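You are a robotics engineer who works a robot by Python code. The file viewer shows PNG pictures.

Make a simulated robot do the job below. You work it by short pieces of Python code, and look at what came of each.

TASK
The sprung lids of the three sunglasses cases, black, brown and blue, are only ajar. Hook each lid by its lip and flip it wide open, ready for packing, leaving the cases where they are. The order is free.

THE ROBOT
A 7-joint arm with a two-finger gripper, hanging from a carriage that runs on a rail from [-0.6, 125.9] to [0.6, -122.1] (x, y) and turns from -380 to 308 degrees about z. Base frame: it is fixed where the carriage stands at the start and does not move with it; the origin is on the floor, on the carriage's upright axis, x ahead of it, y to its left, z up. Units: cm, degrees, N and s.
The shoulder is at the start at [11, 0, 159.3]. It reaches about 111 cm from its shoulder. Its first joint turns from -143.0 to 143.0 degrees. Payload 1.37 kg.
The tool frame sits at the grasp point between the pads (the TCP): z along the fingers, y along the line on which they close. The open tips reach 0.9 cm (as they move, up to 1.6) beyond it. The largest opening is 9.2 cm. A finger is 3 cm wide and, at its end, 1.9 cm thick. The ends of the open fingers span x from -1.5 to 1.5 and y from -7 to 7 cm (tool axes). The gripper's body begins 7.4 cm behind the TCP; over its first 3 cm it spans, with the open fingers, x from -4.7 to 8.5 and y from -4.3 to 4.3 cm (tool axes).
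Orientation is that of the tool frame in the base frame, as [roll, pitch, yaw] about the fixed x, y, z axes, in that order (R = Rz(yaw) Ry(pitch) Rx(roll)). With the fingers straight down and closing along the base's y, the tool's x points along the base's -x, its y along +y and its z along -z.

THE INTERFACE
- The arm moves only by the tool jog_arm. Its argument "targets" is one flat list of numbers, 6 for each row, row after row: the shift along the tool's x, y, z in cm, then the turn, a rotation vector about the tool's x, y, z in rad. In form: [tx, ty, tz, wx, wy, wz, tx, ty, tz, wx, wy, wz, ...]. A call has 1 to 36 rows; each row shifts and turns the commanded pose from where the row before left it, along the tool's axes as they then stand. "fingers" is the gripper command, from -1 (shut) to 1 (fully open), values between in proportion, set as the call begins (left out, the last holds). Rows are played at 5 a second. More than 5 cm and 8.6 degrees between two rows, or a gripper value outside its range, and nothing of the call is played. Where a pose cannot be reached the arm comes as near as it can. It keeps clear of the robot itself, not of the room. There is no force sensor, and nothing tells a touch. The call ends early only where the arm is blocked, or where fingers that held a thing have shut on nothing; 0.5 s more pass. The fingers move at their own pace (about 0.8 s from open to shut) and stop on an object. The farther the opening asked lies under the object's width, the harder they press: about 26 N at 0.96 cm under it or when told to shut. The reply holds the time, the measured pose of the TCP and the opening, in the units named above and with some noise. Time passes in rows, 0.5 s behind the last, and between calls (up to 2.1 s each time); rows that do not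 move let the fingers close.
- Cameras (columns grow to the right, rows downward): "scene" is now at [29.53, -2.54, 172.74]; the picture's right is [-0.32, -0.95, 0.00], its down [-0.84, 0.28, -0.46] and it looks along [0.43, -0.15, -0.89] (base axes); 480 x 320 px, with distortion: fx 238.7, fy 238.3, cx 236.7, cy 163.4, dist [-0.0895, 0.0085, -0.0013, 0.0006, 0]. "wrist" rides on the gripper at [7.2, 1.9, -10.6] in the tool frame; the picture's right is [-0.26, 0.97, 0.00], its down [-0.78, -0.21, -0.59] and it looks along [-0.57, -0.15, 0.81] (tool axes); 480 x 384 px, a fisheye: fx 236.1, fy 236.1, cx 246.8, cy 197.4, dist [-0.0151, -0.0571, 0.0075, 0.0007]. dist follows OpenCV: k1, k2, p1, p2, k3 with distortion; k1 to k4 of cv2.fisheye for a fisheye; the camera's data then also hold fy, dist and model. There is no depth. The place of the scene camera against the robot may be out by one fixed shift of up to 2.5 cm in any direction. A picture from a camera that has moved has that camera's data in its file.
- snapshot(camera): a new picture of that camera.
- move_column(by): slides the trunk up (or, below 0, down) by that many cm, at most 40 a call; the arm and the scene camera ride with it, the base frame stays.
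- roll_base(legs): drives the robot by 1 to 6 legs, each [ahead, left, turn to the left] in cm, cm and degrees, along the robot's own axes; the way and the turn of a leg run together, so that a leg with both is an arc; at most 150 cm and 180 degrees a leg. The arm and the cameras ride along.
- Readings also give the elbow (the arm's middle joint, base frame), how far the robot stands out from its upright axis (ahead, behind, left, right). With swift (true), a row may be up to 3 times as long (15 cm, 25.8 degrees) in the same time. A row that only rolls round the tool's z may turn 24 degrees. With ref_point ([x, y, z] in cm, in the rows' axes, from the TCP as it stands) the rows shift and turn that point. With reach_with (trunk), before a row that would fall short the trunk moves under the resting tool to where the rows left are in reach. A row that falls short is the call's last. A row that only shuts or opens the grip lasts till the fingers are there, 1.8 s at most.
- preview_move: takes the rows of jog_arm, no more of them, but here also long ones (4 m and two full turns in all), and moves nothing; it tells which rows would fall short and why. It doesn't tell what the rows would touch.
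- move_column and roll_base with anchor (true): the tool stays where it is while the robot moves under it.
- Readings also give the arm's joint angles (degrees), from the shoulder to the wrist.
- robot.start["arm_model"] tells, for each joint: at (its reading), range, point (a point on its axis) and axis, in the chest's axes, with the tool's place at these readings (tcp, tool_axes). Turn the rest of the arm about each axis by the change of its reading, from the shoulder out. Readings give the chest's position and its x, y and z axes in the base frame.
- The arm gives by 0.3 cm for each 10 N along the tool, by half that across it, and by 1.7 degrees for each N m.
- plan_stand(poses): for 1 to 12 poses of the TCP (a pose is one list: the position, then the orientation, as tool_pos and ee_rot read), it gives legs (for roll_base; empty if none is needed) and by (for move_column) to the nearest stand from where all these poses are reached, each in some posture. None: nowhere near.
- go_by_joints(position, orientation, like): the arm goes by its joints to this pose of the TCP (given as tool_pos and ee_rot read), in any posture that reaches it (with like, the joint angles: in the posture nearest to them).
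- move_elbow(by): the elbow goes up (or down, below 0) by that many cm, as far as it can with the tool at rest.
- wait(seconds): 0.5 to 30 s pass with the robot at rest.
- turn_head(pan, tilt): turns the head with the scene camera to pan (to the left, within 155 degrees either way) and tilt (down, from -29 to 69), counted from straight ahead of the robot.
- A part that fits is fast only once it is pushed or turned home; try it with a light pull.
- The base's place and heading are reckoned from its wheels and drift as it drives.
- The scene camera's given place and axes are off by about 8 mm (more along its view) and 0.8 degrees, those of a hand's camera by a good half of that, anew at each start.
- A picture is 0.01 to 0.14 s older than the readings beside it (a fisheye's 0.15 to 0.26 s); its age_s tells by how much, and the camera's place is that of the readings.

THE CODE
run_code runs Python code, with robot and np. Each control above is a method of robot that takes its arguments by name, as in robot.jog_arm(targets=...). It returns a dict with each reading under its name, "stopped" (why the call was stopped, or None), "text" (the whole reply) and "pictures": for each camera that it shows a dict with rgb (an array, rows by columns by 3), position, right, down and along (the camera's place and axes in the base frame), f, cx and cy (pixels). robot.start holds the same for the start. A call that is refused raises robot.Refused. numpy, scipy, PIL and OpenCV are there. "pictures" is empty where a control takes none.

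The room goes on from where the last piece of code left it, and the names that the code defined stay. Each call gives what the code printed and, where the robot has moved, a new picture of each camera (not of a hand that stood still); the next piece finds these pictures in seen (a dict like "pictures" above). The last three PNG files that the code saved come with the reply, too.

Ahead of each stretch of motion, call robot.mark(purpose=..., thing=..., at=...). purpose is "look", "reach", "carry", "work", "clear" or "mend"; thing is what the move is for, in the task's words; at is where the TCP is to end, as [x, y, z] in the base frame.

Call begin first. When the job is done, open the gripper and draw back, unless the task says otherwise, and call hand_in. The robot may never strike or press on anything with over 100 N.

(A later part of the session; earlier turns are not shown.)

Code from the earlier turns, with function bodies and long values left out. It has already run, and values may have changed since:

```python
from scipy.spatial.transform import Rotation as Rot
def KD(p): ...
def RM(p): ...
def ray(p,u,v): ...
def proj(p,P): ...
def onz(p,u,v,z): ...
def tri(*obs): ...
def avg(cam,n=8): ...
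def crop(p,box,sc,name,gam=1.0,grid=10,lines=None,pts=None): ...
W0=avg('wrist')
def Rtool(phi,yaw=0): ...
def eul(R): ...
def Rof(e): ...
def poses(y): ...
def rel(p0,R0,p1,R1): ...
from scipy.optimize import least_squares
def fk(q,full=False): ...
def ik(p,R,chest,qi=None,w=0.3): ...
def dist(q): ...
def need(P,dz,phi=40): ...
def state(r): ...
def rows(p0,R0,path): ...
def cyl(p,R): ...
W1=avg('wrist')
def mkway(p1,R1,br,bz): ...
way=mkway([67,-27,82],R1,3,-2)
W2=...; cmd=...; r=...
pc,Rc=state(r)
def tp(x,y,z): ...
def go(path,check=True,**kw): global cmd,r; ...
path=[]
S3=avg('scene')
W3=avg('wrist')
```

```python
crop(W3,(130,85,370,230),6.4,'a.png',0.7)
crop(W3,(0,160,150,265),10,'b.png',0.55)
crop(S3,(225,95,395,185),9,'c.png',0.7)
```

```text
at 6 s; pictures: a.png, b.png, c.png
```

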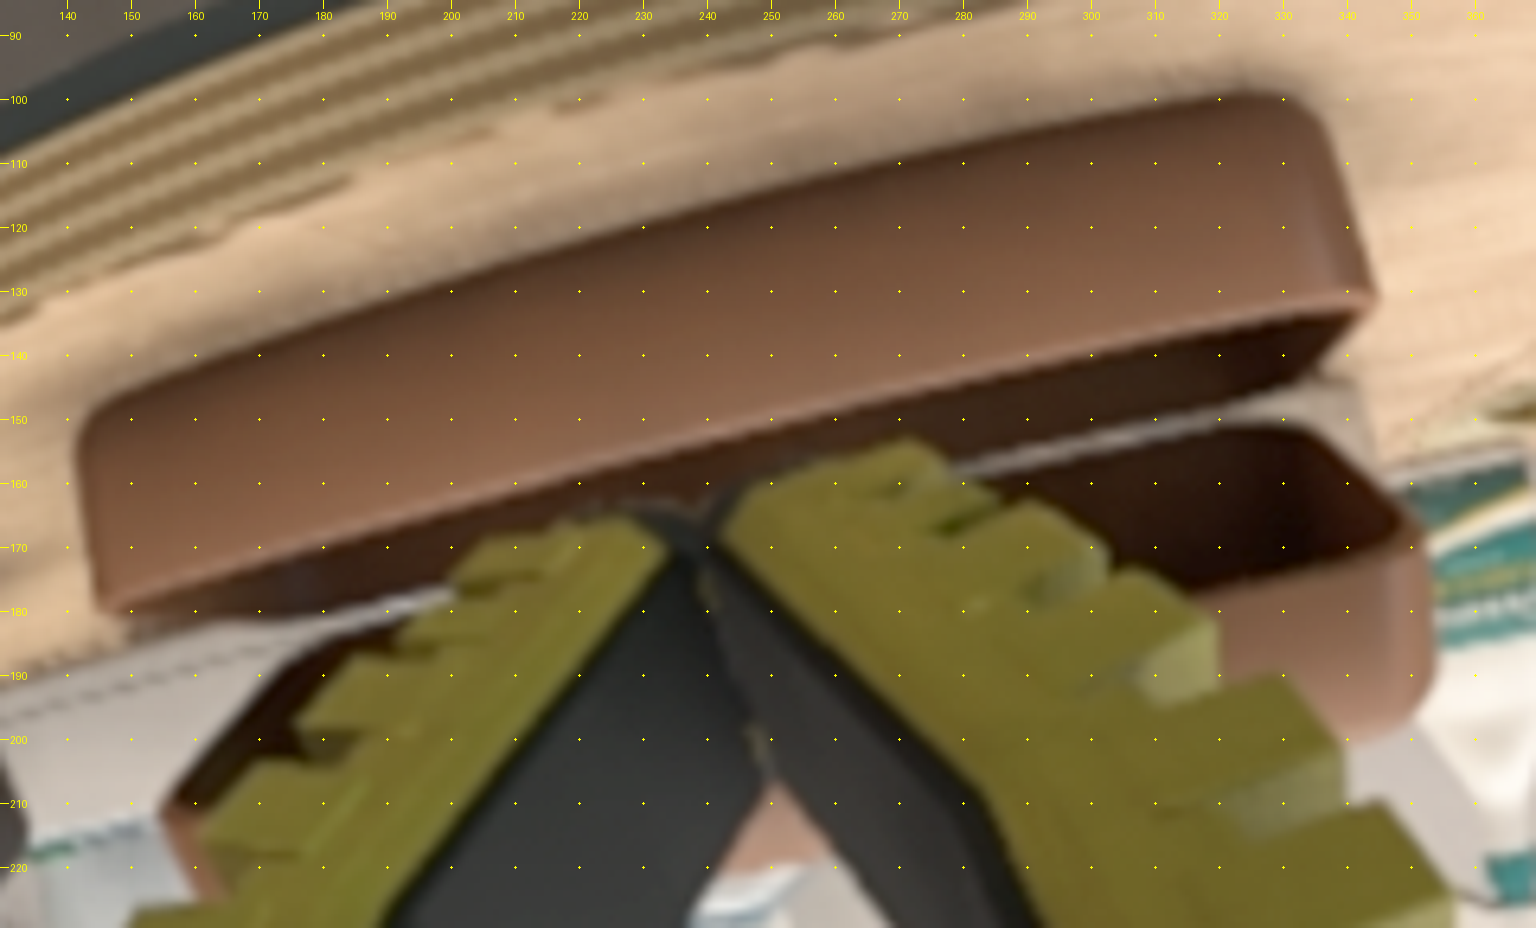

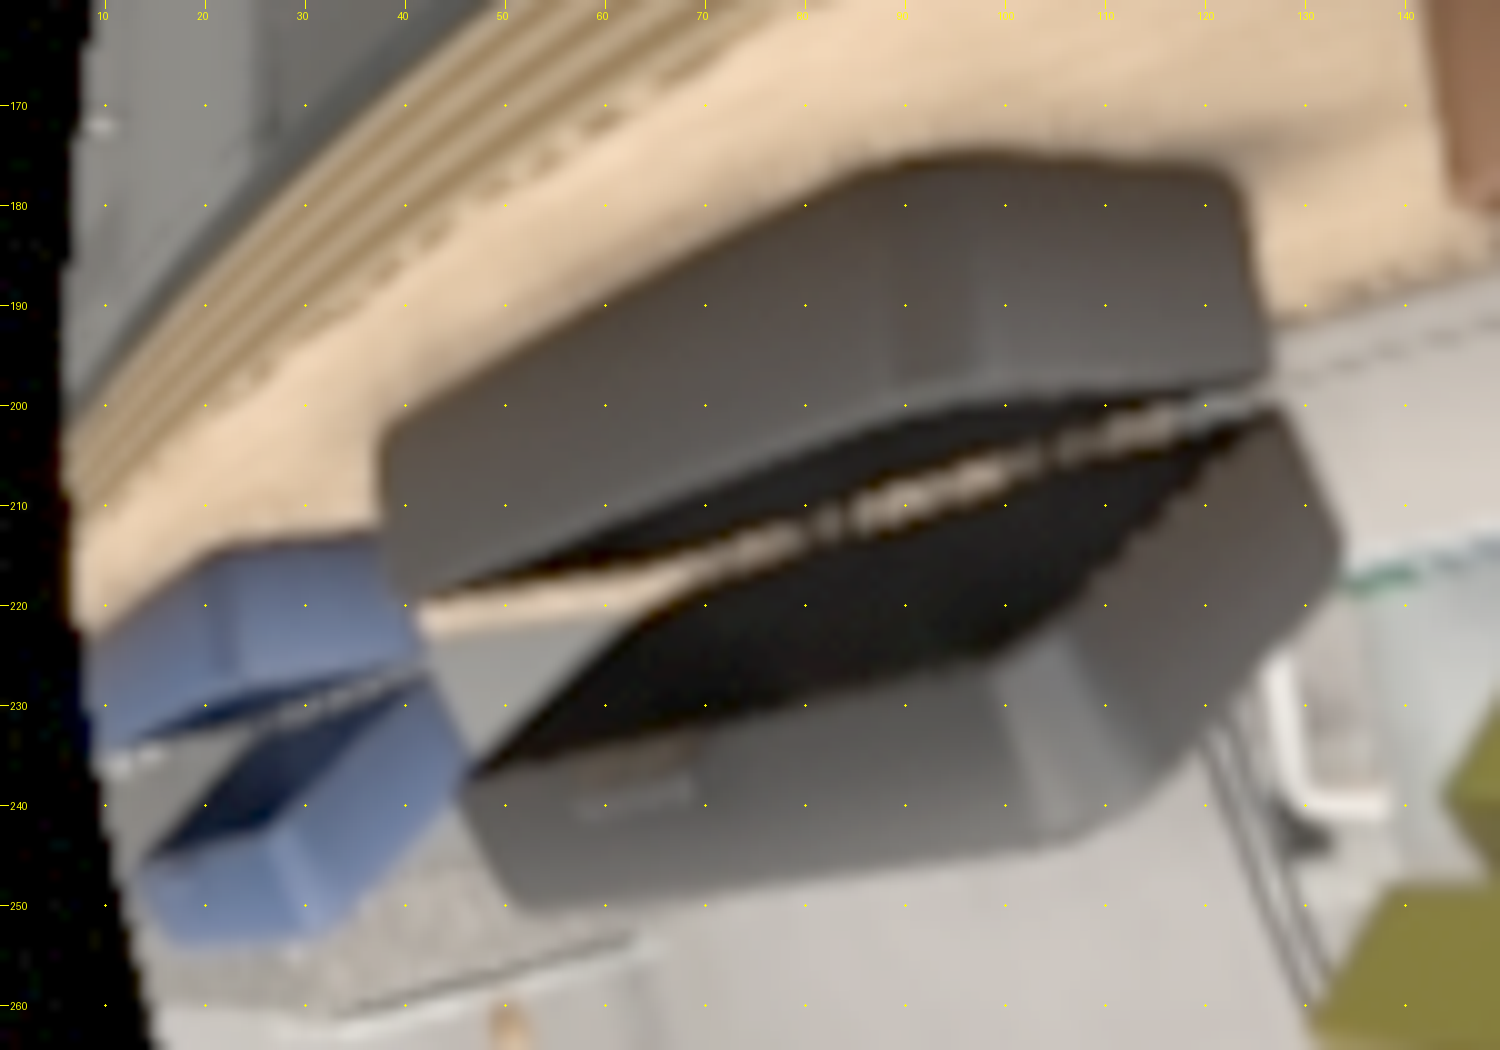

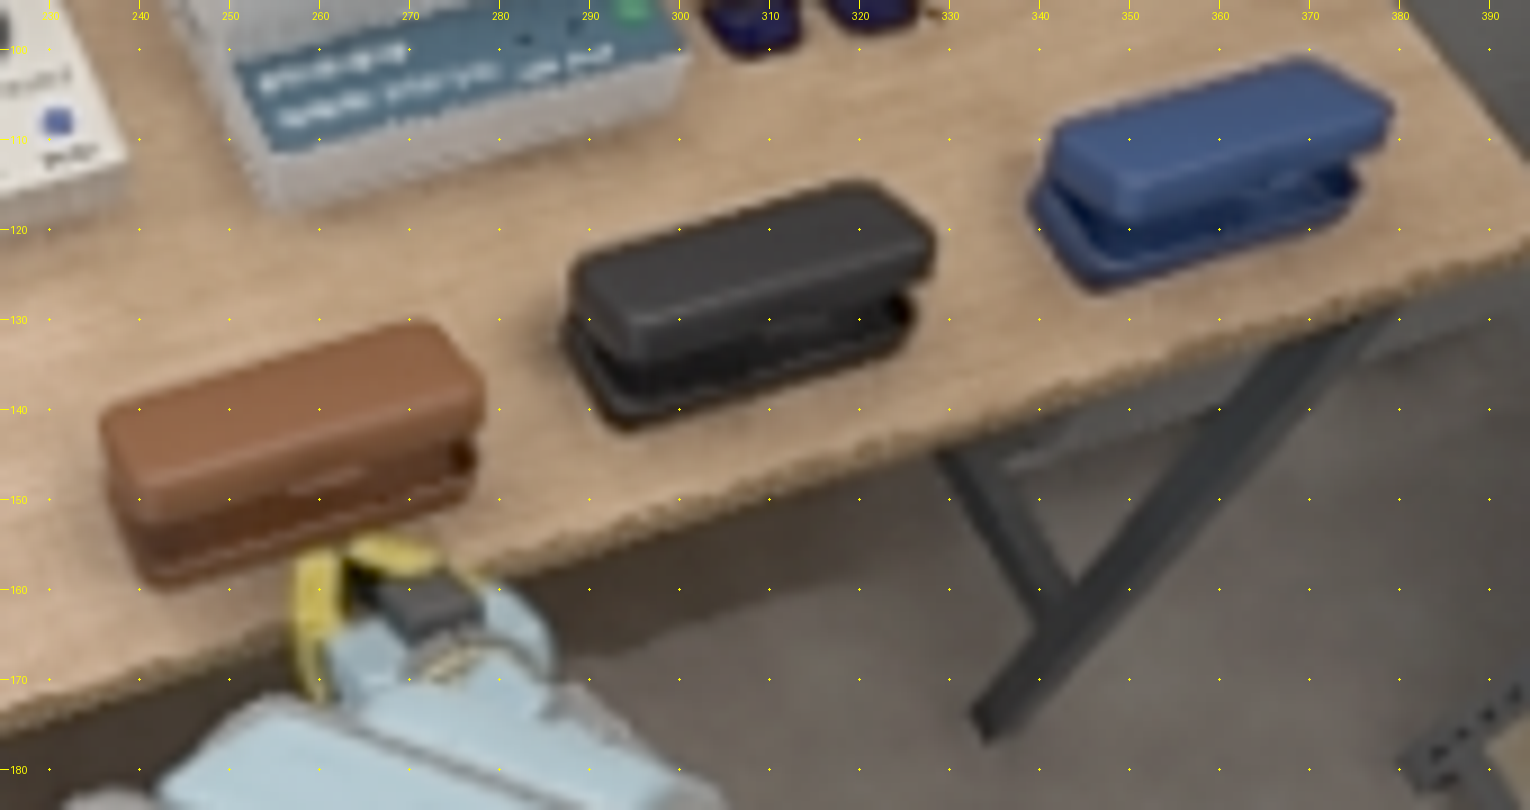

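```python
def camfix(p,c):
    R=RM(p);U,_,Vt=np.linalg.svd(R);R=U@Vt
    R2=R@Rot.from_rotvec(np.radians(c[:3])).as_matrix();q=dict(p)
    q['right'],q['down'],q['along']=R2.T;q['position']=np.array(p['position'])+R@np.array(c[3:6]);return q
def model(sh,ps,th=None):
    L,W,ch,zr,gap,lipd,lipn,lipw=sh;x,y,yaw,t=ps[:4]
    t=np.radians(t if th is None else th)
    Rz=Rot.from_euler('z',yaw,degrees=True).as_matrix();o=np.array([x,y,zr])
    oc=np.array([[0,L/2-ch],[-ch,L/2],[-W+ch,L/2],[-W,L/2-ch],[-W,-L/2+ch],[-W+ch,-L/2],[-ch,-L/2],[0,-L/2+ch],[0,L/2-ch]])
    B=np.c_[oc,np.zeros(9)];Ry=Rot.from_euler('y',t).as_matrix()
    w=lambda P:np.array(P)@Rz.T+o
    l=lambda P:w(np.array(P)@Ry.T+[0,0,gap])
    b=w(B);d=l(B)
    return dict(base=b,lid=d,bf=b[3:5],bb=b[7:9],bL=b[0:4],bR=b[4:8],lf=d[3:5],lb=d[7:9],lL=d[0:4],lR=d[4:8],top=l(B+[0,0,2.6]),bot=w(B-[0,0,3]),
      lipL=l([[-W-lipd,lipw/2,lipn]]),lipR=l([[-W-lipd,-lipw/2,lipn]]),lip=l([[-W,lipw/2,lipn],[-W-lipd,lipw/2,lipn],[-W-lipd,-lipw/2,lipn],[-W,-lipw/2,lipn]]),
      **{f'b{i}':b[i:i+1] for i in range(8)},**{f'l{i}':d[i:i+1] for i in range(8)})
def dens(P,n=8): return np.vstack([np.linspace(a,b,n,endpoint=False) for a,b in zip(P[:-1],P[1:])]+[P[-1:]])
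def resid(p,P,uv):
    uv=np.array(uv,float)
    if len(P)==1: return list(proj(p,P)[0]-uv)
    q=proj(p,dens(P));a=q[:-1];d=q[1:]-a;t=np.clip(((uv-a)*d).sum(1)/(d*d).sum(1),0,1);e=a+d*t[:,None]-uv
    i=np.argmin((e*e).sum(1));return [np.linalg.norm(e[i])*np.sign(d[i,0]*e[i,1]-d[i,1]*e[i,0])]
V={'W0':W0,'W1':W1,'W2':W2,'W3':W3}
OB=[('W3',0,'bf',[(160,174.5),(200,162.5),(240,152),(280,142),(320,133)]),('W3',0,'bb',[(183,180.3),(198,176.7),(280,157.2),(320,148.3)]),
('W3',0,'b2',[(344.7,131.5)]),('W3',0,'b5',[(145,180)]),('W3',0,'bL',[(340,137.5)]),('W3',0,'lb',[(187,182.7),(282,159.2),(320,150.7)]),('W3',0,'lL',[(345,161),(338,154.7)]),('W3',0,'lR',[(165,198),(171,191)]),
('W3',0,'l2',[(351.5,168)]),('W3',0,'l5',[(154.7,211.7)]),('W3',0,'lf',[(320,178),(338,173.3)]),
('W2',0,'bf',[(315,170.5),(350,164),(390,155.3)]),('W2',0,'b3',[(421,150)]),('W2',0,'b4',[(310,171.3)]),('W2',0,'bL',[(414,162)]),('W2',0,'bb',[(400,172.7),(370,180),(340,187)]),
('W2',0,'lf',[(340,192.5),(360,188),(410,176)]),('W2',0,'l3',[(427.7,172)]),('W2',0,'lb',[(340,190),(370,183),(400,175.7)]),('W2',0,'lipR',[(369,188.7)]),('W2',0,'lipL',[(395,182.7)]),
('W1',0,'bf',[(395,244),(415,237.5)]),('W1',0,'b3',[(427,233.5)]),('W1',0,'lf',[(396,256),(418,248)]),('W1',0,'l3',[(431,244)]),('W1',0,'lipR',[(401.7,255.2)]),('W1',0,'lipL',[(414,251)]),
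('W0',0,'bf',[(395,216),(405,213)]),('W0',0,'b3',[(412,211)]),('W0',0,'lf',[(405,222.5)]),('W0',0,'l3',[(416,220)]),('W0',0,'lipL',[(399.3,224.7)]),
('W3',1,'bf',[(50,215),(65,208.5),(80,202)]),('W3',1,'b3',[(89,198.7)]),('W3',1,'b2',[(97.5,197.5)]),('W3',1,'b1',[(126.3,197.3)]),('W3',1,'b4',[(39.5,219.5)]),('W3',1,'l3',[(98.5,226)]),('W3',1,'l2',[(105.5,222.3)]),('W3',1,'l1',[(127.3,200)]),('W3',1,'l4',[(45.7,238)]),('W3',1,'lipR',[(57.3,240.5)]),('W3',1,'lipL',[(67,238.7)]),('W3',1,'bb',[(70,214.5),(95,206.5)]),('W3',1,'lb',[(70,217.7),(95,210)]),
('W2',1,'b4',[(133.3,217)]),('W2',1,'l4',[(135.3,237.5)]),('W2',1,'bf',[(145,213.3),(158,209.7)]),
('W0',1,'bf',[(275,246.5),(295,242.5),(315,238.3)]),('W0',1,'lf',[(275,258),(312,250.3)]),('W0',1,'b5',[(263.3,250.5)]),('W0',1,'lipR',[(290.5,255.2)]),('W0',1,'lipL',[(305.5,252.2)]),
('W1',1,'bf',[(275,275.7),(310,269.3)]),('W1',1,'lf',[(275,288.3),(290,285.7)]),('W1',1,'lipR',[(295,286)]),
('W2',2,'b3',[(86.3,227.5)]),('W2',2,'b2',[(91.3,227.7)]),('W2',2,'b4',[(51.3,237)]),('W2',2,'b1',[(110.8,236.3)]),('W2',2,'l3',[(87.7,245)]),('W2',2,'l2',[(92.3,244)]),('W2',2,'l4',[(52,250.3)]),('W2',2,'l1',[(111.3,239)]),('W2',2,'lipR',[(60.3,251)]),('W2',2,'lipL',[(67.5,249.7)]),
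('W0',2,'bf',[(185,260.5),(210,257.3)]),('W0',2,'b3',[(218,256.3)]),('W0',2,'lf',[(200,268.3),(214,266.8)]),('W0',2,'lipR',[(183,271.5)]),('W0',2,'lipL',[(196,270)]),('W0',2,'b1',[(228.3,269.5)]),
('W1',2,'bf',[(186,286.3),(210,284.3)]),('W1',2,'lf',[(195,297.3),(212,295.7)]),('W1',2,'lipL',[(191,298.3)]),
('W3',2,'b1',[(41.5,225.5)]),('W3',2,'l2',[(28,242.3)])]
EDGE=[('W3',[(140,130),(183,114),(220,102),(262,91.5),(345,76),(440,77)]),('W2',[(30,222.5),(85,198),(300,136.5),(350,125.3),(425,116.5),(455,114.5)]),('W0',[(180,243),(230,235),(300,221),(400,196.5),(450,181)]),('W1',[(190,266),(250,258.5),(310,246),(400,221),(450,204.5)])]
def unpack(x): return x[:8],x[8:20].reshape(3,4),x[20:26],x[26:29]
def F(x):
    sh,ps,c,ed=unpack(x);C={k:camfix(v,c) for k,v in V.items()};M=[model(sh,p) for p in ps];out=[]
    for v,i,k,uvs in OB:
        for uv in uvs: out+=resid(C[v],M[i][k],uv)
    E=np.array([[ed[0]+ed[1]*(y+50)/100,y,ed[2]] for y in np.linspace(-100,10,12)])
    for v,uvs in EDGE:
        for uv in uvs: out+=resid(C[v],E,uv)
    for uv,xx in (((238,167),1.5),((250,208),-1.5)):
        o,d=ray(C['W2'],*uv);o=Rc.T@(o-pc);d=Rc.T@d;P=o+d*(xx-o[0])/d[0];out+=[P[1]/0.1*0.7,(P[2]-0.7)/0.4*0.7]
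    return np.r_[np.array(out)/0.7,c[:3]/0.4,c[3:]/0.3]
x0=np.r_[16.5,6.8,0.7,78,0.3,0.7,0.25,4, 80.7,-27,0,25, 81,-52,0,25, 81.5,-80,0,25, np.zeros(6),69.5,0,75]
fit=least_squares(F,x0,loss='soft_l1',f_scale=1.5);sh,ps,cfix,ed=unpack(fit.x)
np.set_printoptions(suppress=True,linewidth=160)
print(sh.round(2),ps.round(2),cfix.round(2),ed.round(2),np.sqrt(np.mean(fit.fun**2)),sep='\n')
print(np.sqrt(np.diag(np.linalg.inv(fit.jac.T@fit.jac))).round(2))
def wire(i,th=None,col='cyan'):
    m=model(sh,ps[i],th);return [(dens(m[k]),c) for k,c in (('base','lime'),('lid',col),('lip','red'),('top',col))]
AL=wire(0)+wire(1)+wire(2)
crop(camfix(W3,cfix),(0,80,380,270),4,'a.png',0.7,grid=0,lines=AL)
crop(camfix(W2,cfix),(40,110,440,280),4,'b.png',0.7,grid=0,lines=AL)
for uv,xx in (((238,167),1.5),((250,208),-1.5),((222,164.3),1.5),((230,164),1.5),((250,158),1.5),((258,156),1.5),((271,154.3),1.5)):
    o,d=ray(camfix(W2,cfix),*uv);o=Rc.T@(o-pc);d=Rc.T@d;print(uv,(o+d*(xx-o[0])/d[0]).round(2))
```

```text
[17.4   6.98  0.7  77.56  0.41  1.01  0.29  3.6 ]
[[ 80.6  -27.73  -0.77  22.78]
 [ 81.59 -52.69   1.38  22.54]
 [ 81.77 -80.87   0.38  22.48]]
[-0.55 -0.79 -0.1   0.13 -0.55  0.77]
[70.6  -0.2  74.42]
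0.9653482500470809
[0.09 0.1  0.05 0.16 0.04 0.08 0.05 0.1  0.16 0.1  0.46 0.45 0.17 0.15 0.47 0.5  0.19 0.21 0.65 0.68 0.16 0.12 0.07 0.08 0.18 0.12 0.23 0.31 0.17]
(238, 167) [1.5  0.07 1.15]
(250, 208) [-1.5  -0.09  1.35]
(222, 164.3) [ 1.5  -0.91  1.92]
(230, 164) [ 1.5  -0.42  1.71]
(250, 158) [1.5  0.72 1.85]
(258, 156) [1.5  1.17 1.87]
(271, 154.3) [1.5  1.88 1.71]
at 6 s; pictures: a.png, b.png
```

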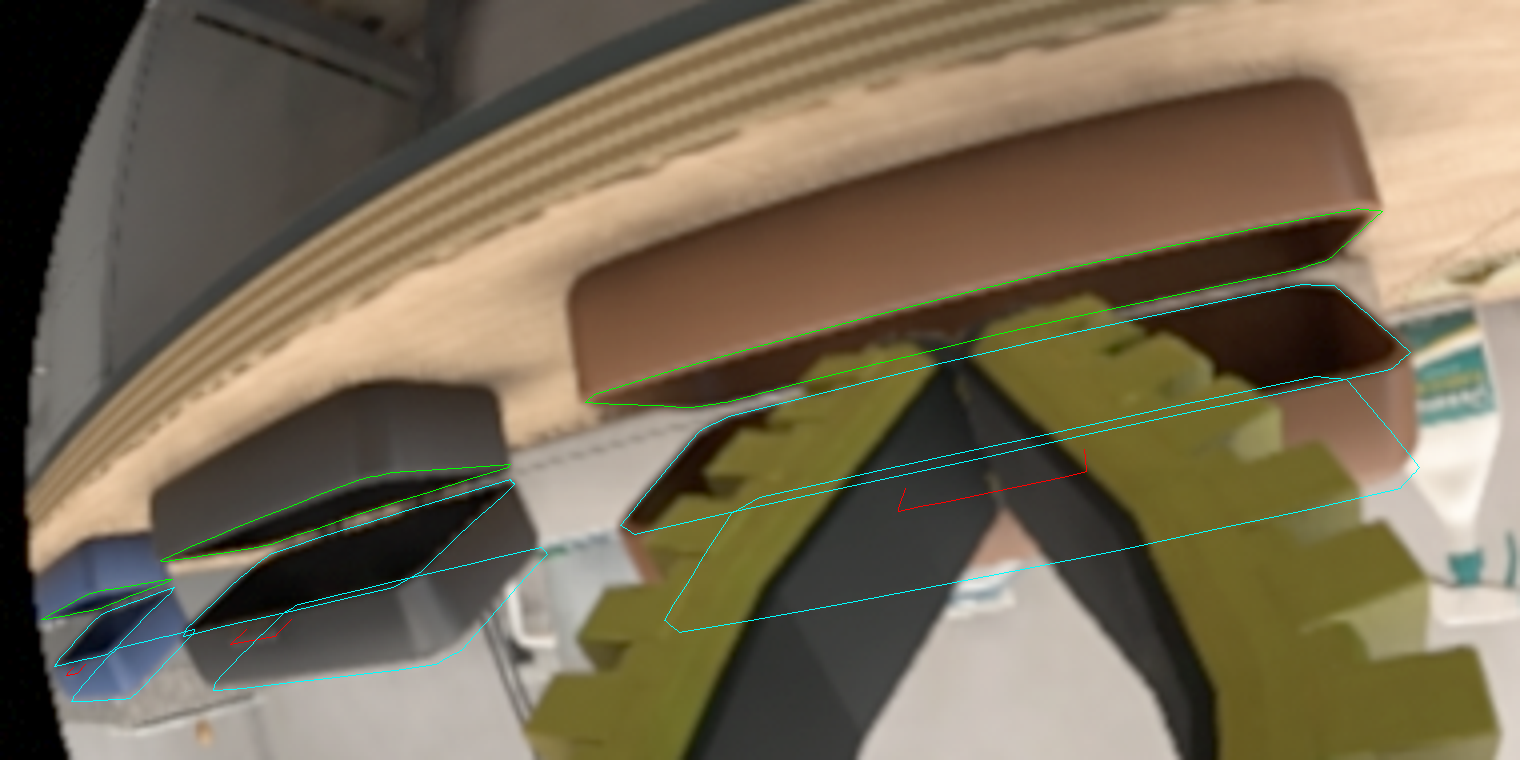

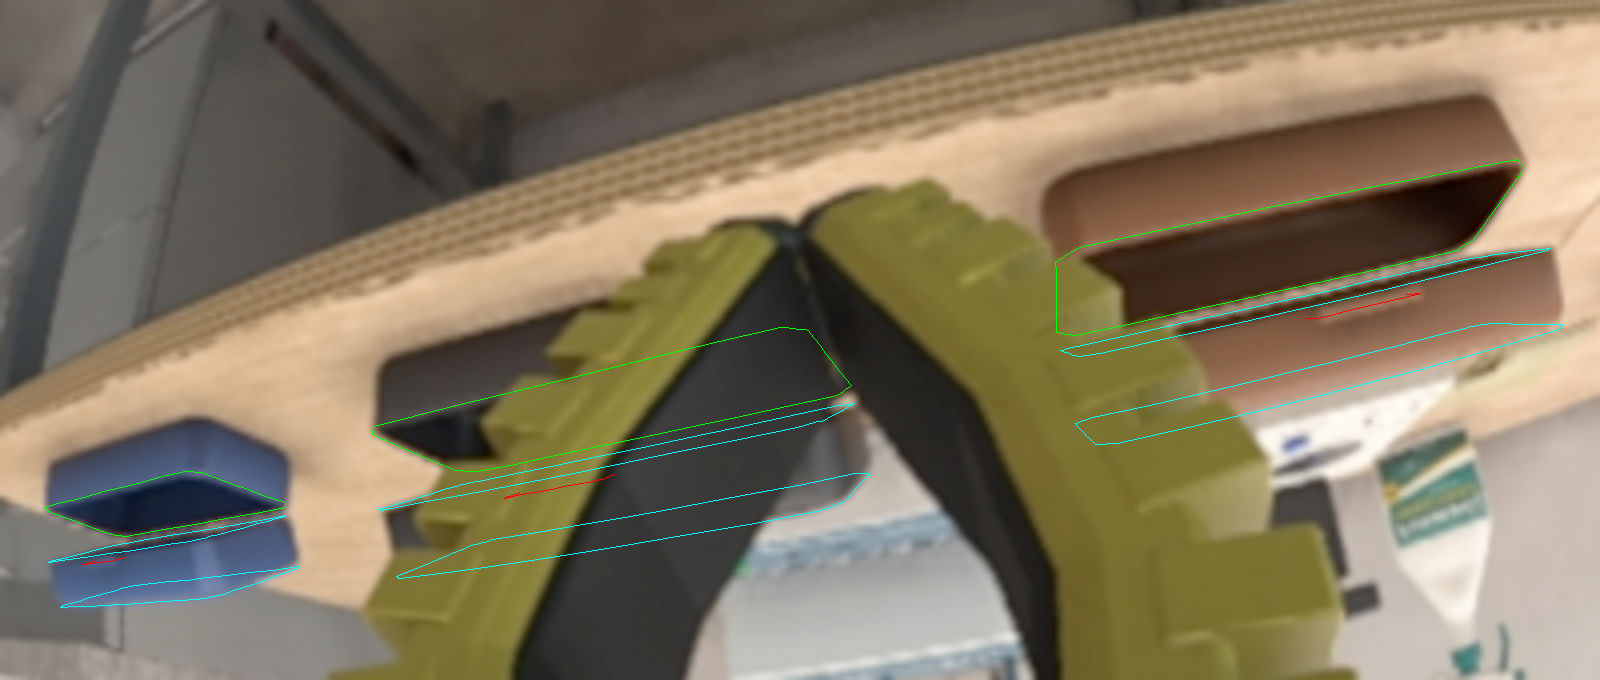

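```python
KT=np.array([-1.5,0,1.85])
def kpose(c,a,z,phi=35):
    # fingertip edge at a (along the case depth, from the hinge) and z (above the hinge)
    Rz=Rot.from_euler('z',c[2],degrees=True).as_matrix();R=Rtool(phi,c[2])
    K=np.array([c[0],c[1],77.7])+Rz@np.array([0.6+a,0,z]);return K-R@KT,R
def arc(c,th,rad=7.7,phi=35): return kpose(c,-rad*np.cos(np.radians(th)),rad*np.sin(np.radians(th)),phi)
cb=ps[0].copy();cb[2]=-0.5
hook=[kpose(cb,-9.7,2.9),kpose(cb,-8.8,2.25),kpose(cb,-7.95,2.0),arc(cb,16.5),arc(cb,21),arc(cb,26),arc(cb,32),arc(cb,38),arc(cb,44),arc(cb,49)]
hook[0]=(hook[0][0]+[0,0.4,0],hook[0][1])
print([h[0].round(2).tolist() for h in hook])
print(robot.preview_move(targets=rows(*cmd,hook+[arc(cb,t) for t in range(55,106,10)]))['text'])
robot.mark(purpose='work',thing='lid of the brown sunglasses case',at=[float(v) for v in arc(cb,85)[0].round(1)])
go(hook)
S4=avg('scene');W4=avg('wrist')
crop(camfix(W4,cfix),(0,20,480,330),3.2,'a.png',0.7,grid=20,lines=wire(0,49)+wire(1))
crop(S4,(225,95,395,185),9,'c.png',0.7)
```

```text
[[69.12, -27.23, 80.43], [70.02, -27.64, 79.78], [70.87, -27.65, 79.53], [71.44, -27.65, 79.72], [71.63, -27.65, 80.29], [71.9, -27.65, 80.91], [72.29, -27.66, 81.61], [72.76, -27.66, 82.27], [73.28, -27.67, 82.88], [73.77, -27.67, 83.34]]
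every row is in reach
t: 8.0
tool_pos: [73.8, -27.69, 83.32]
ee_rot: [-179.9, 54.9, 179.6]
opening: 0.02
joint angles: [-15.6, 25.1, 31.5, -12.9, 110.2, -16.3, -137.1]
elbow: [45.7, -17.21, 116.79]
joints allow a turn about the tool's z of: [320.0, -110.0]
trunk travel left (down, up): [-33.5, 24.6]
robot x, y, heading: [0.07, -0.29, 0.0]
stands out: [75.9, 14.0, 11.2, 34.2]
chest position: [0.07, 0.1, 141.78]
chest axes: [[1.0, 0.0, 0.0], [0.0, 1.0, 0.0], [0.0, 0.0, 1.0]]
head pan, tilt: [-18.6, 62.9]
aim [ 73.77 -27.67  83.34] [-180.    55.   179.5] stopped None
at 8 s; pictures: scene, wrist, a.png, c.png
```

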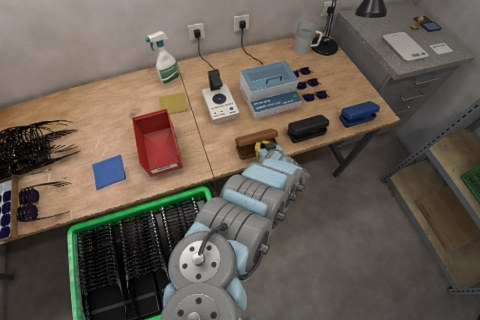

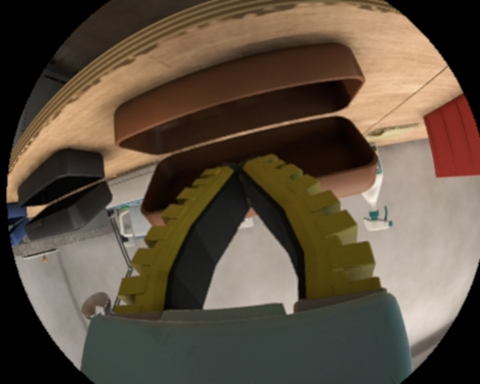

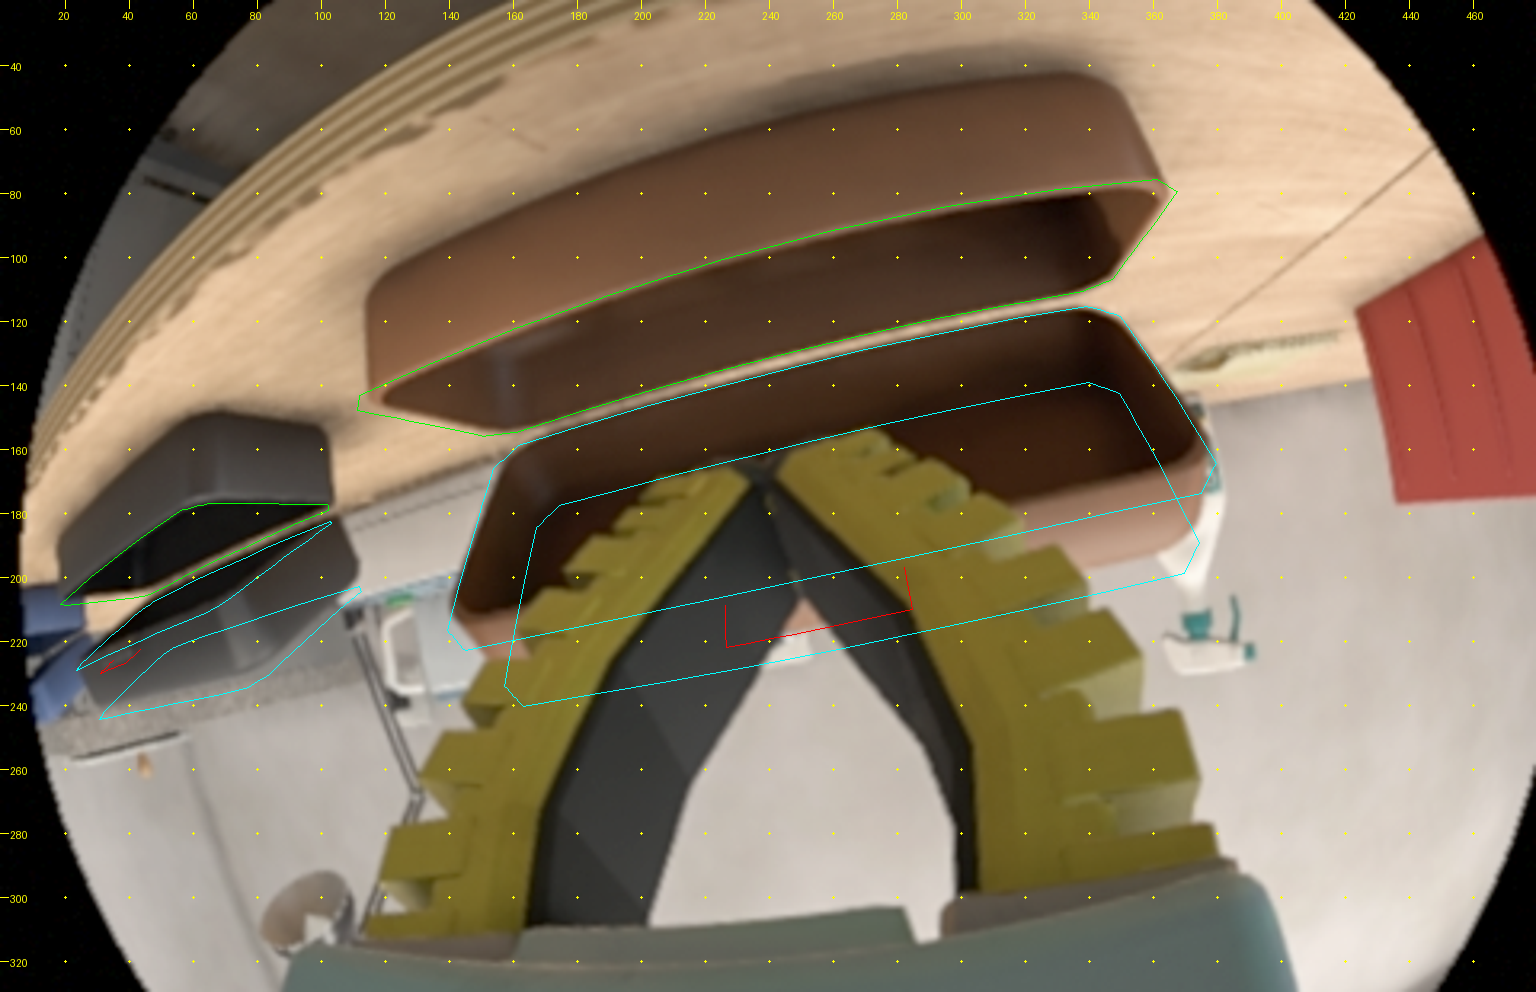

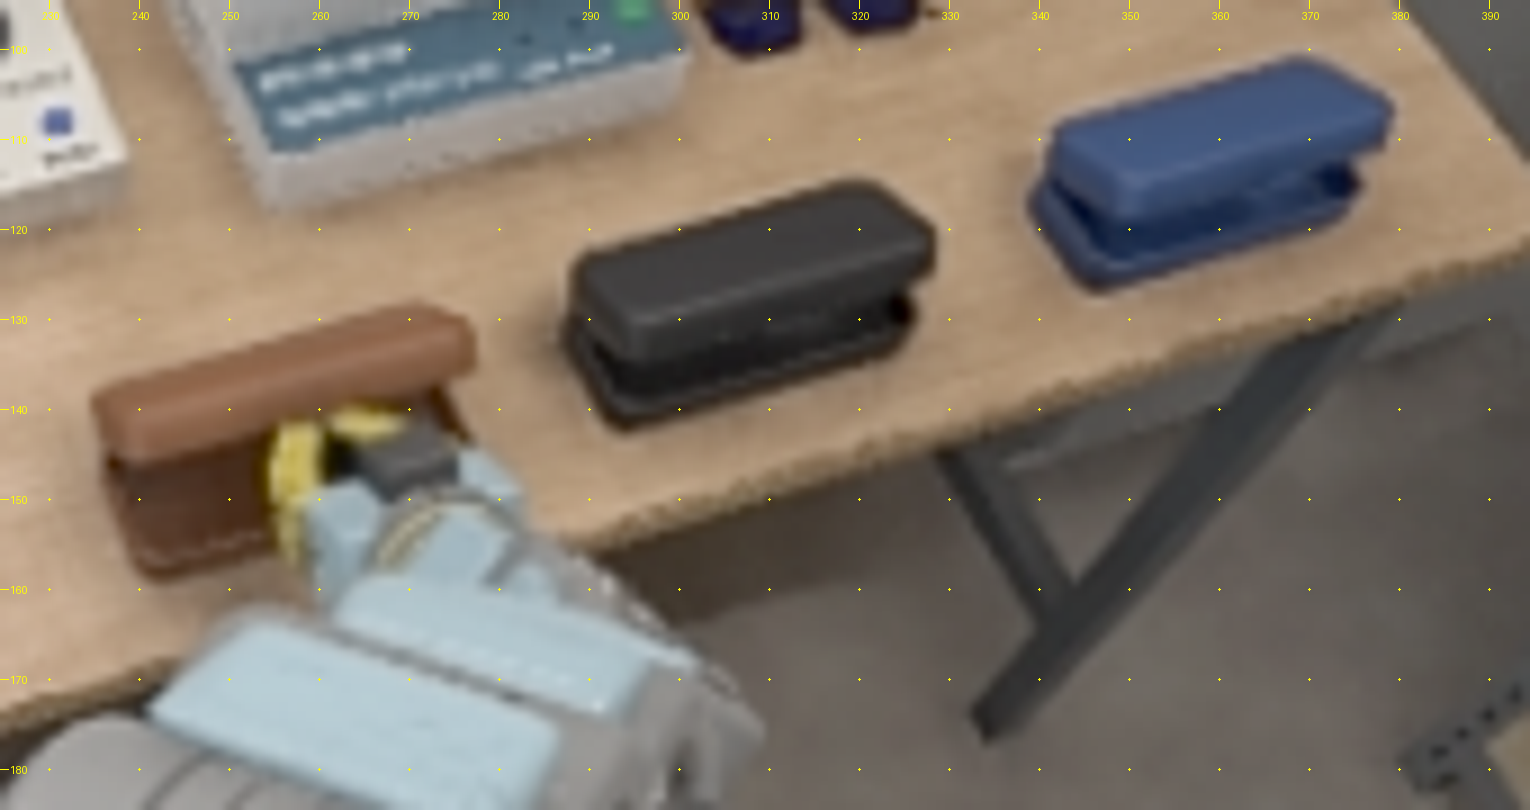

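```python
def fitcase(p,obs,x0,free_z=True):
    C=camfix(p,cfix)
    def f(x):
        s2=sh.copy();s2[3]+=x[4];s2[4]+=x[5];M=model(s2,x[:4]);out=[]
        for k,uvs in obs:
            for uv in uvs: out+=resid(C,M[k],uv)
        return np.r_[out,x[4]/0.15,x[5]/0.3,(x[:4]-x0[:4])/np.array([5,5,10,100])]
    r_=least_squares(f,np.r_[x0[:4],0,0],loss='soft_l1');print('fit',r_.x.round(2),'rms',np.sqrt(np.mean(r_.fun**2)).round(2));return r_.x
f4=fitcase(W4,[('bf',[(140,131.5),(200,107.7),(260,91),(330,78.5)]),('bb',[(170,151),(240,131),(320,113.3)]),('b2',[(364,80)]),('b5',[(114.5,145.5)]),('bL',[(355,96)]),('bR',[(135,151.5)]),
 ('lb',[(175,154),(240,136.3),(320,118)]),('lL',[(362,137),(371,152)]),('lR',[(150,180),(145,196)]),('lf',[(320,177.5),(355,170),(152,212)]),('l2',[(377,162)]),('l5',[(141,209)])],np.r_[ps[0][:3],45])
print(ps[0])
K=cmd[0]+cmd[1]@KT;t=np.radians(f4[3]);d=K-np.array([f4[0],f4[1],sh[3]+sh[4]+f4[4]+f4[5]])
print('tip in lid axes: r',-d[0]*np.cos(t)+d[2]*np.sin(t),'n',d[0]*np.sin(t)+d[2]*np.cos(t))
crop(W4,(100,30,400,240),5,'a.png',0.6)
```

```text
fit [ 81.12 -27.74  -0.84  45.61  -0.2    0.01] rms 1.1
[ 80.59868162 -27.73076709  -0.76636963  22.7772905 ]
tip in lid axes: r 7.572795488123672 n 0.45973615012840074
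at 8 s; pictures: a.png
```

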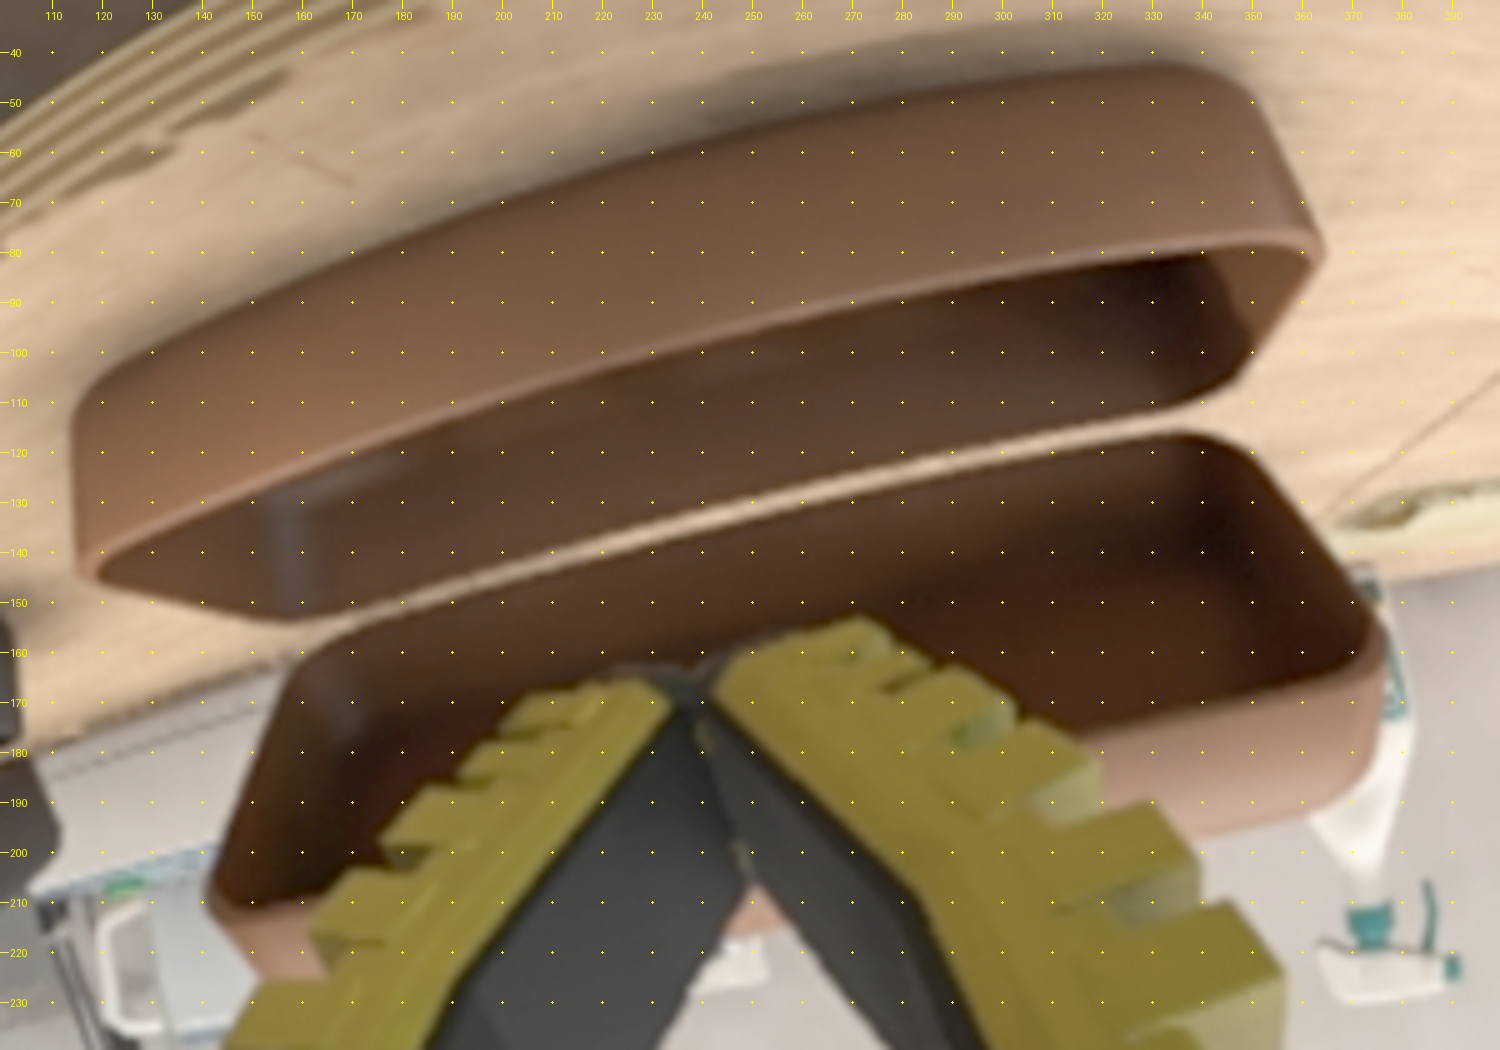

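```python
go([arc(cb,t,rad) for t,rad in ((54,7.68),(60,7.65),(66,7.62),(72,7.58),(78,7.54),(83,7.5))])
S5=avg('scene');W5=avg('wrist')
ps_b=f4[:4].copy()
def wire2(c,th,col='cyan'):
    m=model(sh,c,th);return [(dens(m[k]),cc) for k,cc in (('base','lime'),('lid',col),('lip','red'))]
crop(camfix(W5,cfix),(0,0,480,310),3.2,'a.png',0.7,grid=20,lines=wire2(ps_b,80))
crop(S5,(225,95,395,185),9,'c.png',0.7)
```

```text
t: 9.7
tool_pos: [78.13, -27.71, 84.91]
ee_rot: [-179.9, 54.9, 179.5]
opening: 0.02
joint angles: [-10.2, 25.8, 27.1, -11.8, 108.6, -14.4, -133.1]
elbow: [48.1, -17.41, 117.36]
joints allow a turn about the tool's z of: [330.0, -120.0]
trunk travel left (down, up): [-33.5, 24.6]
robot x, y, heading: [0.07, -0.29, 0.0]
stands out: [80.2, 14.0, 10.0, 34.1]
chest position: [-0.08, -0.03, 141.88]
chest axes: [[1.0, 0.0, 0.0], [0.0, 1.0, 0.0], [0.0, 0.0, 1.0]]
head pan, tilt: [-18.6, 62.9]
aim [ 77.91 -27.71  84.98] [-180.    55.   179.5] stopped None
at 10 s; pictures: scene, wrist, a.png, c.png
```

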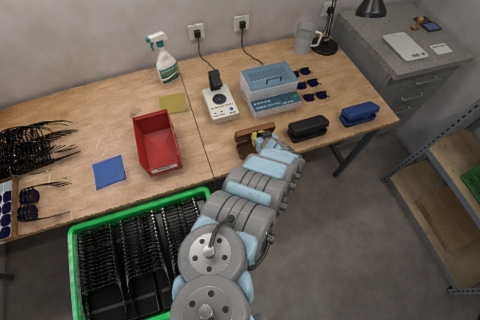

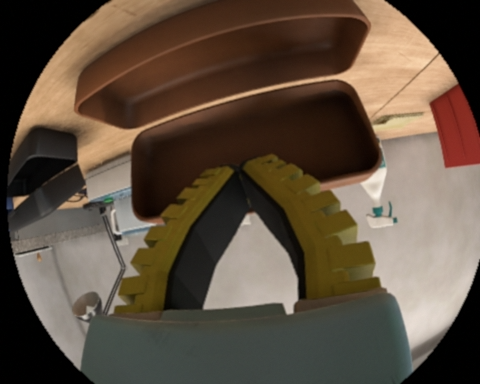

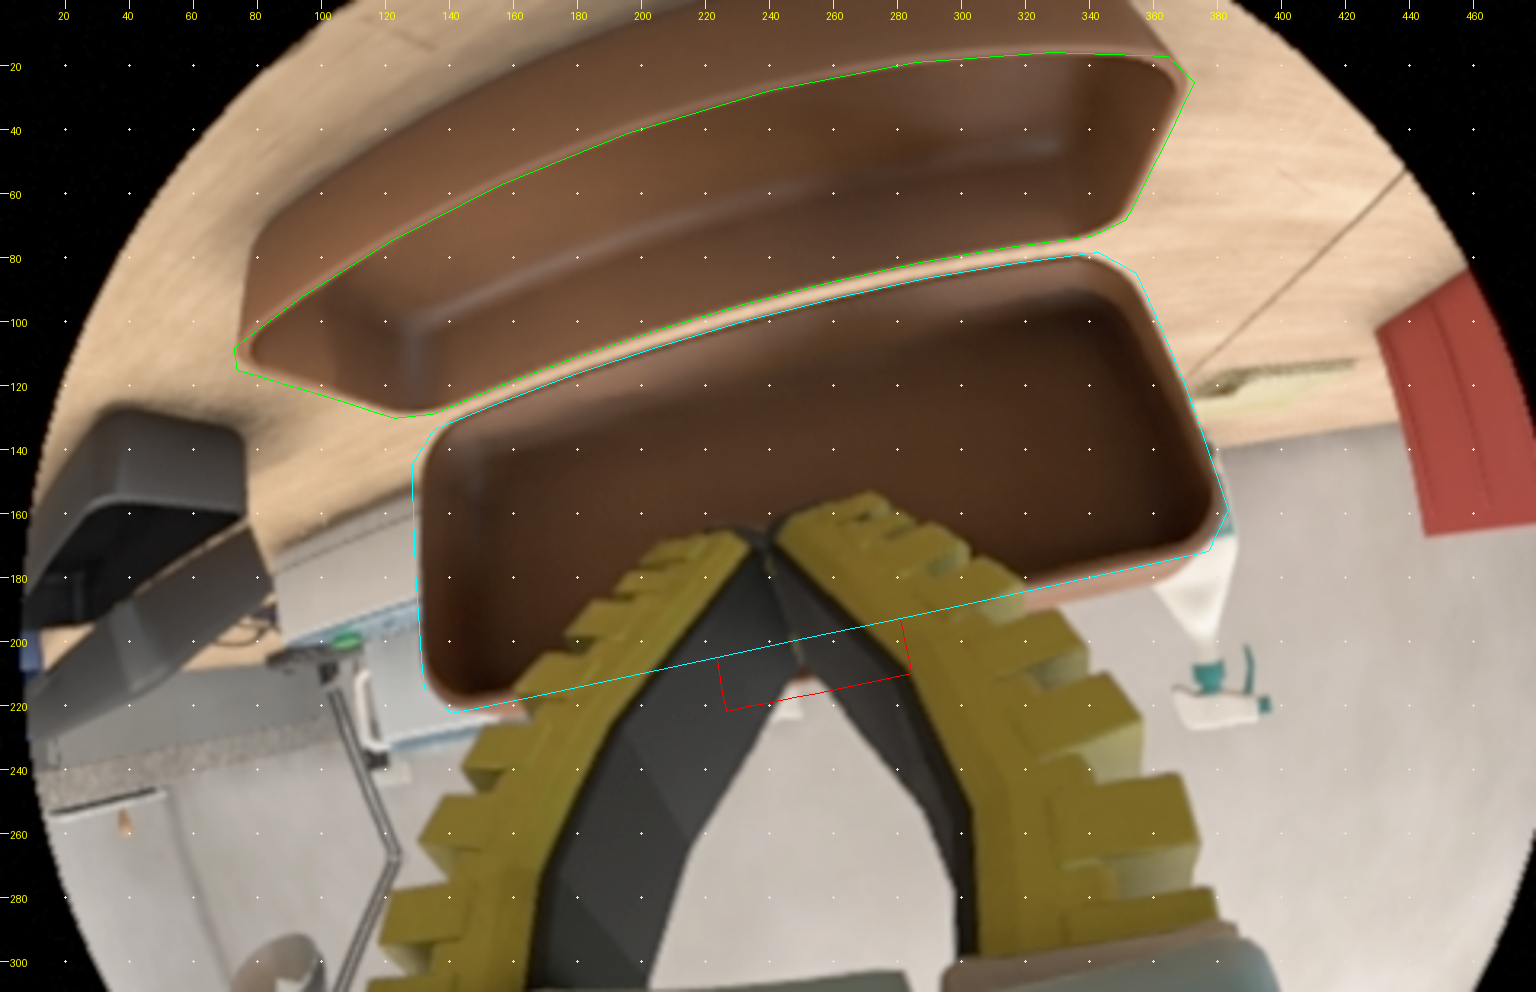

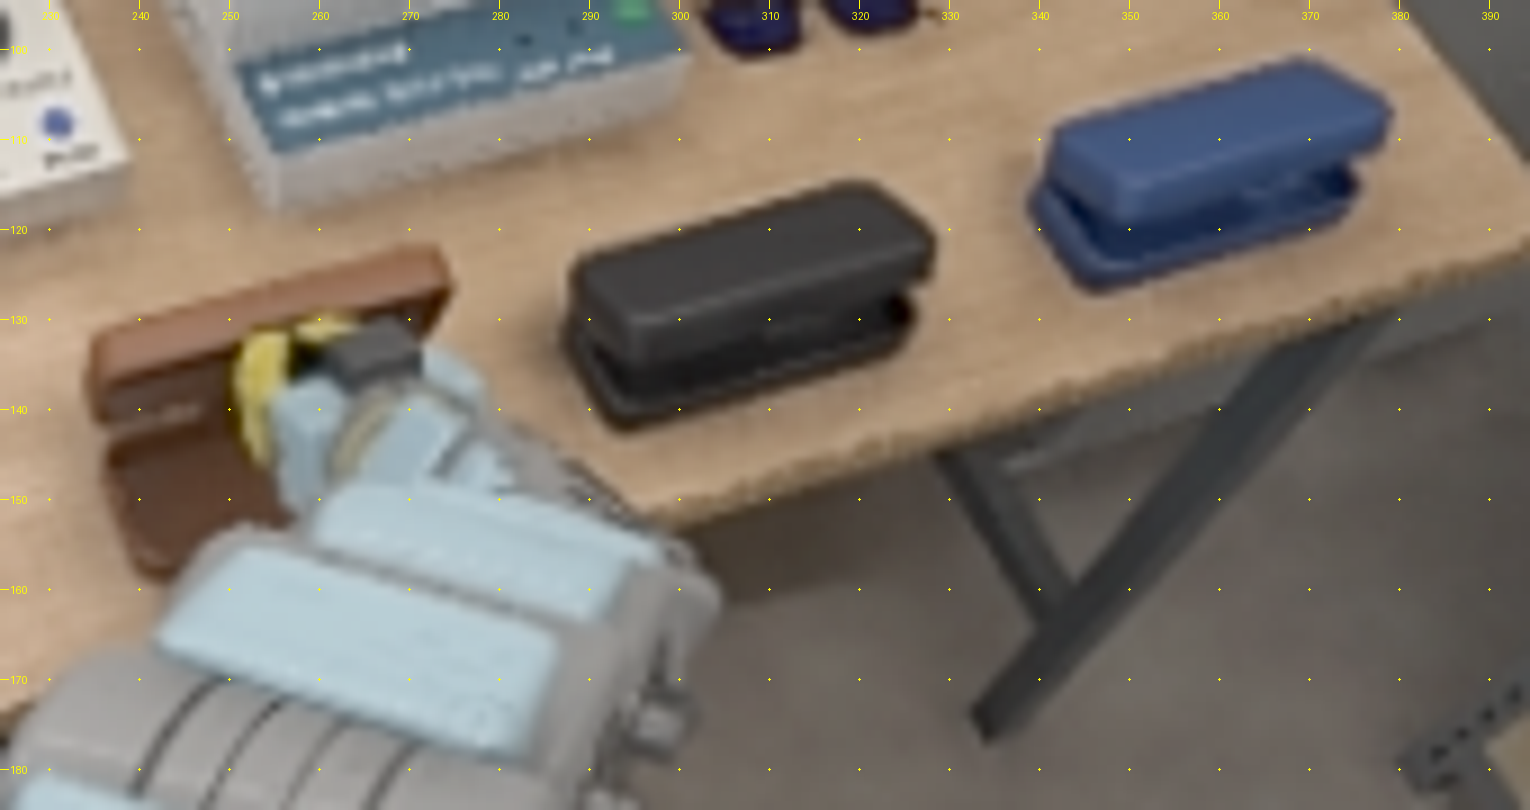

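```python
robot.mark(purpose='work',thing='lid of the brown sunglasses case',at=[float(v) for v in arc(cb,104,7.4)[0].round(1)])
go([arc(cb,t,rad) for t,rad in ((88,7.48),(94,7.45),(100,7.42),(104,7.4))])
S6=avg('scene');W6=avg('wrist')
crop(camfix(W6,cfix),(0,0,480,310),3.2,'a.png',0.7,grid=20,lines=wire2(ps_b,100))
crop(S6,(225,95,395,185),9,'c.png',0.7)
```

```text
t: 11.0
tool_pos: [80.6, -27.57, 84.69]
ee_rot: [-179.9, 54.9, 179.5]
opening: 0.02
joint angles: [-5.8, 24.9, 22.8, -10.1, 108.7, -13.2, -128.1]
elbow: [49.27, -17.29, 116.15]
joints allow a turn about the tool's z of: [330.0, -120.0]
trunk travel left (down, up): [-33.5, 24.6]
robot x, y, heading: [0.07, -0.29, 0.0]
stands out: [82.8, 14.0, 10.0, 34.1]
chest position: [-0.08, -0.04, 141.88]
chest axes: [[1.0, 0.0, -0.0001], [0.0, 1.0, -0.0001], [0.0001, 0.0001, 1.0]]
head pan, tilt: [-18.6, 62.9]
aim [ 80.61 -27.73  84.71] [-180.    55.   179.5] stopped None
at 11 s; pictures: scene, wrist, a.png, c.png
```

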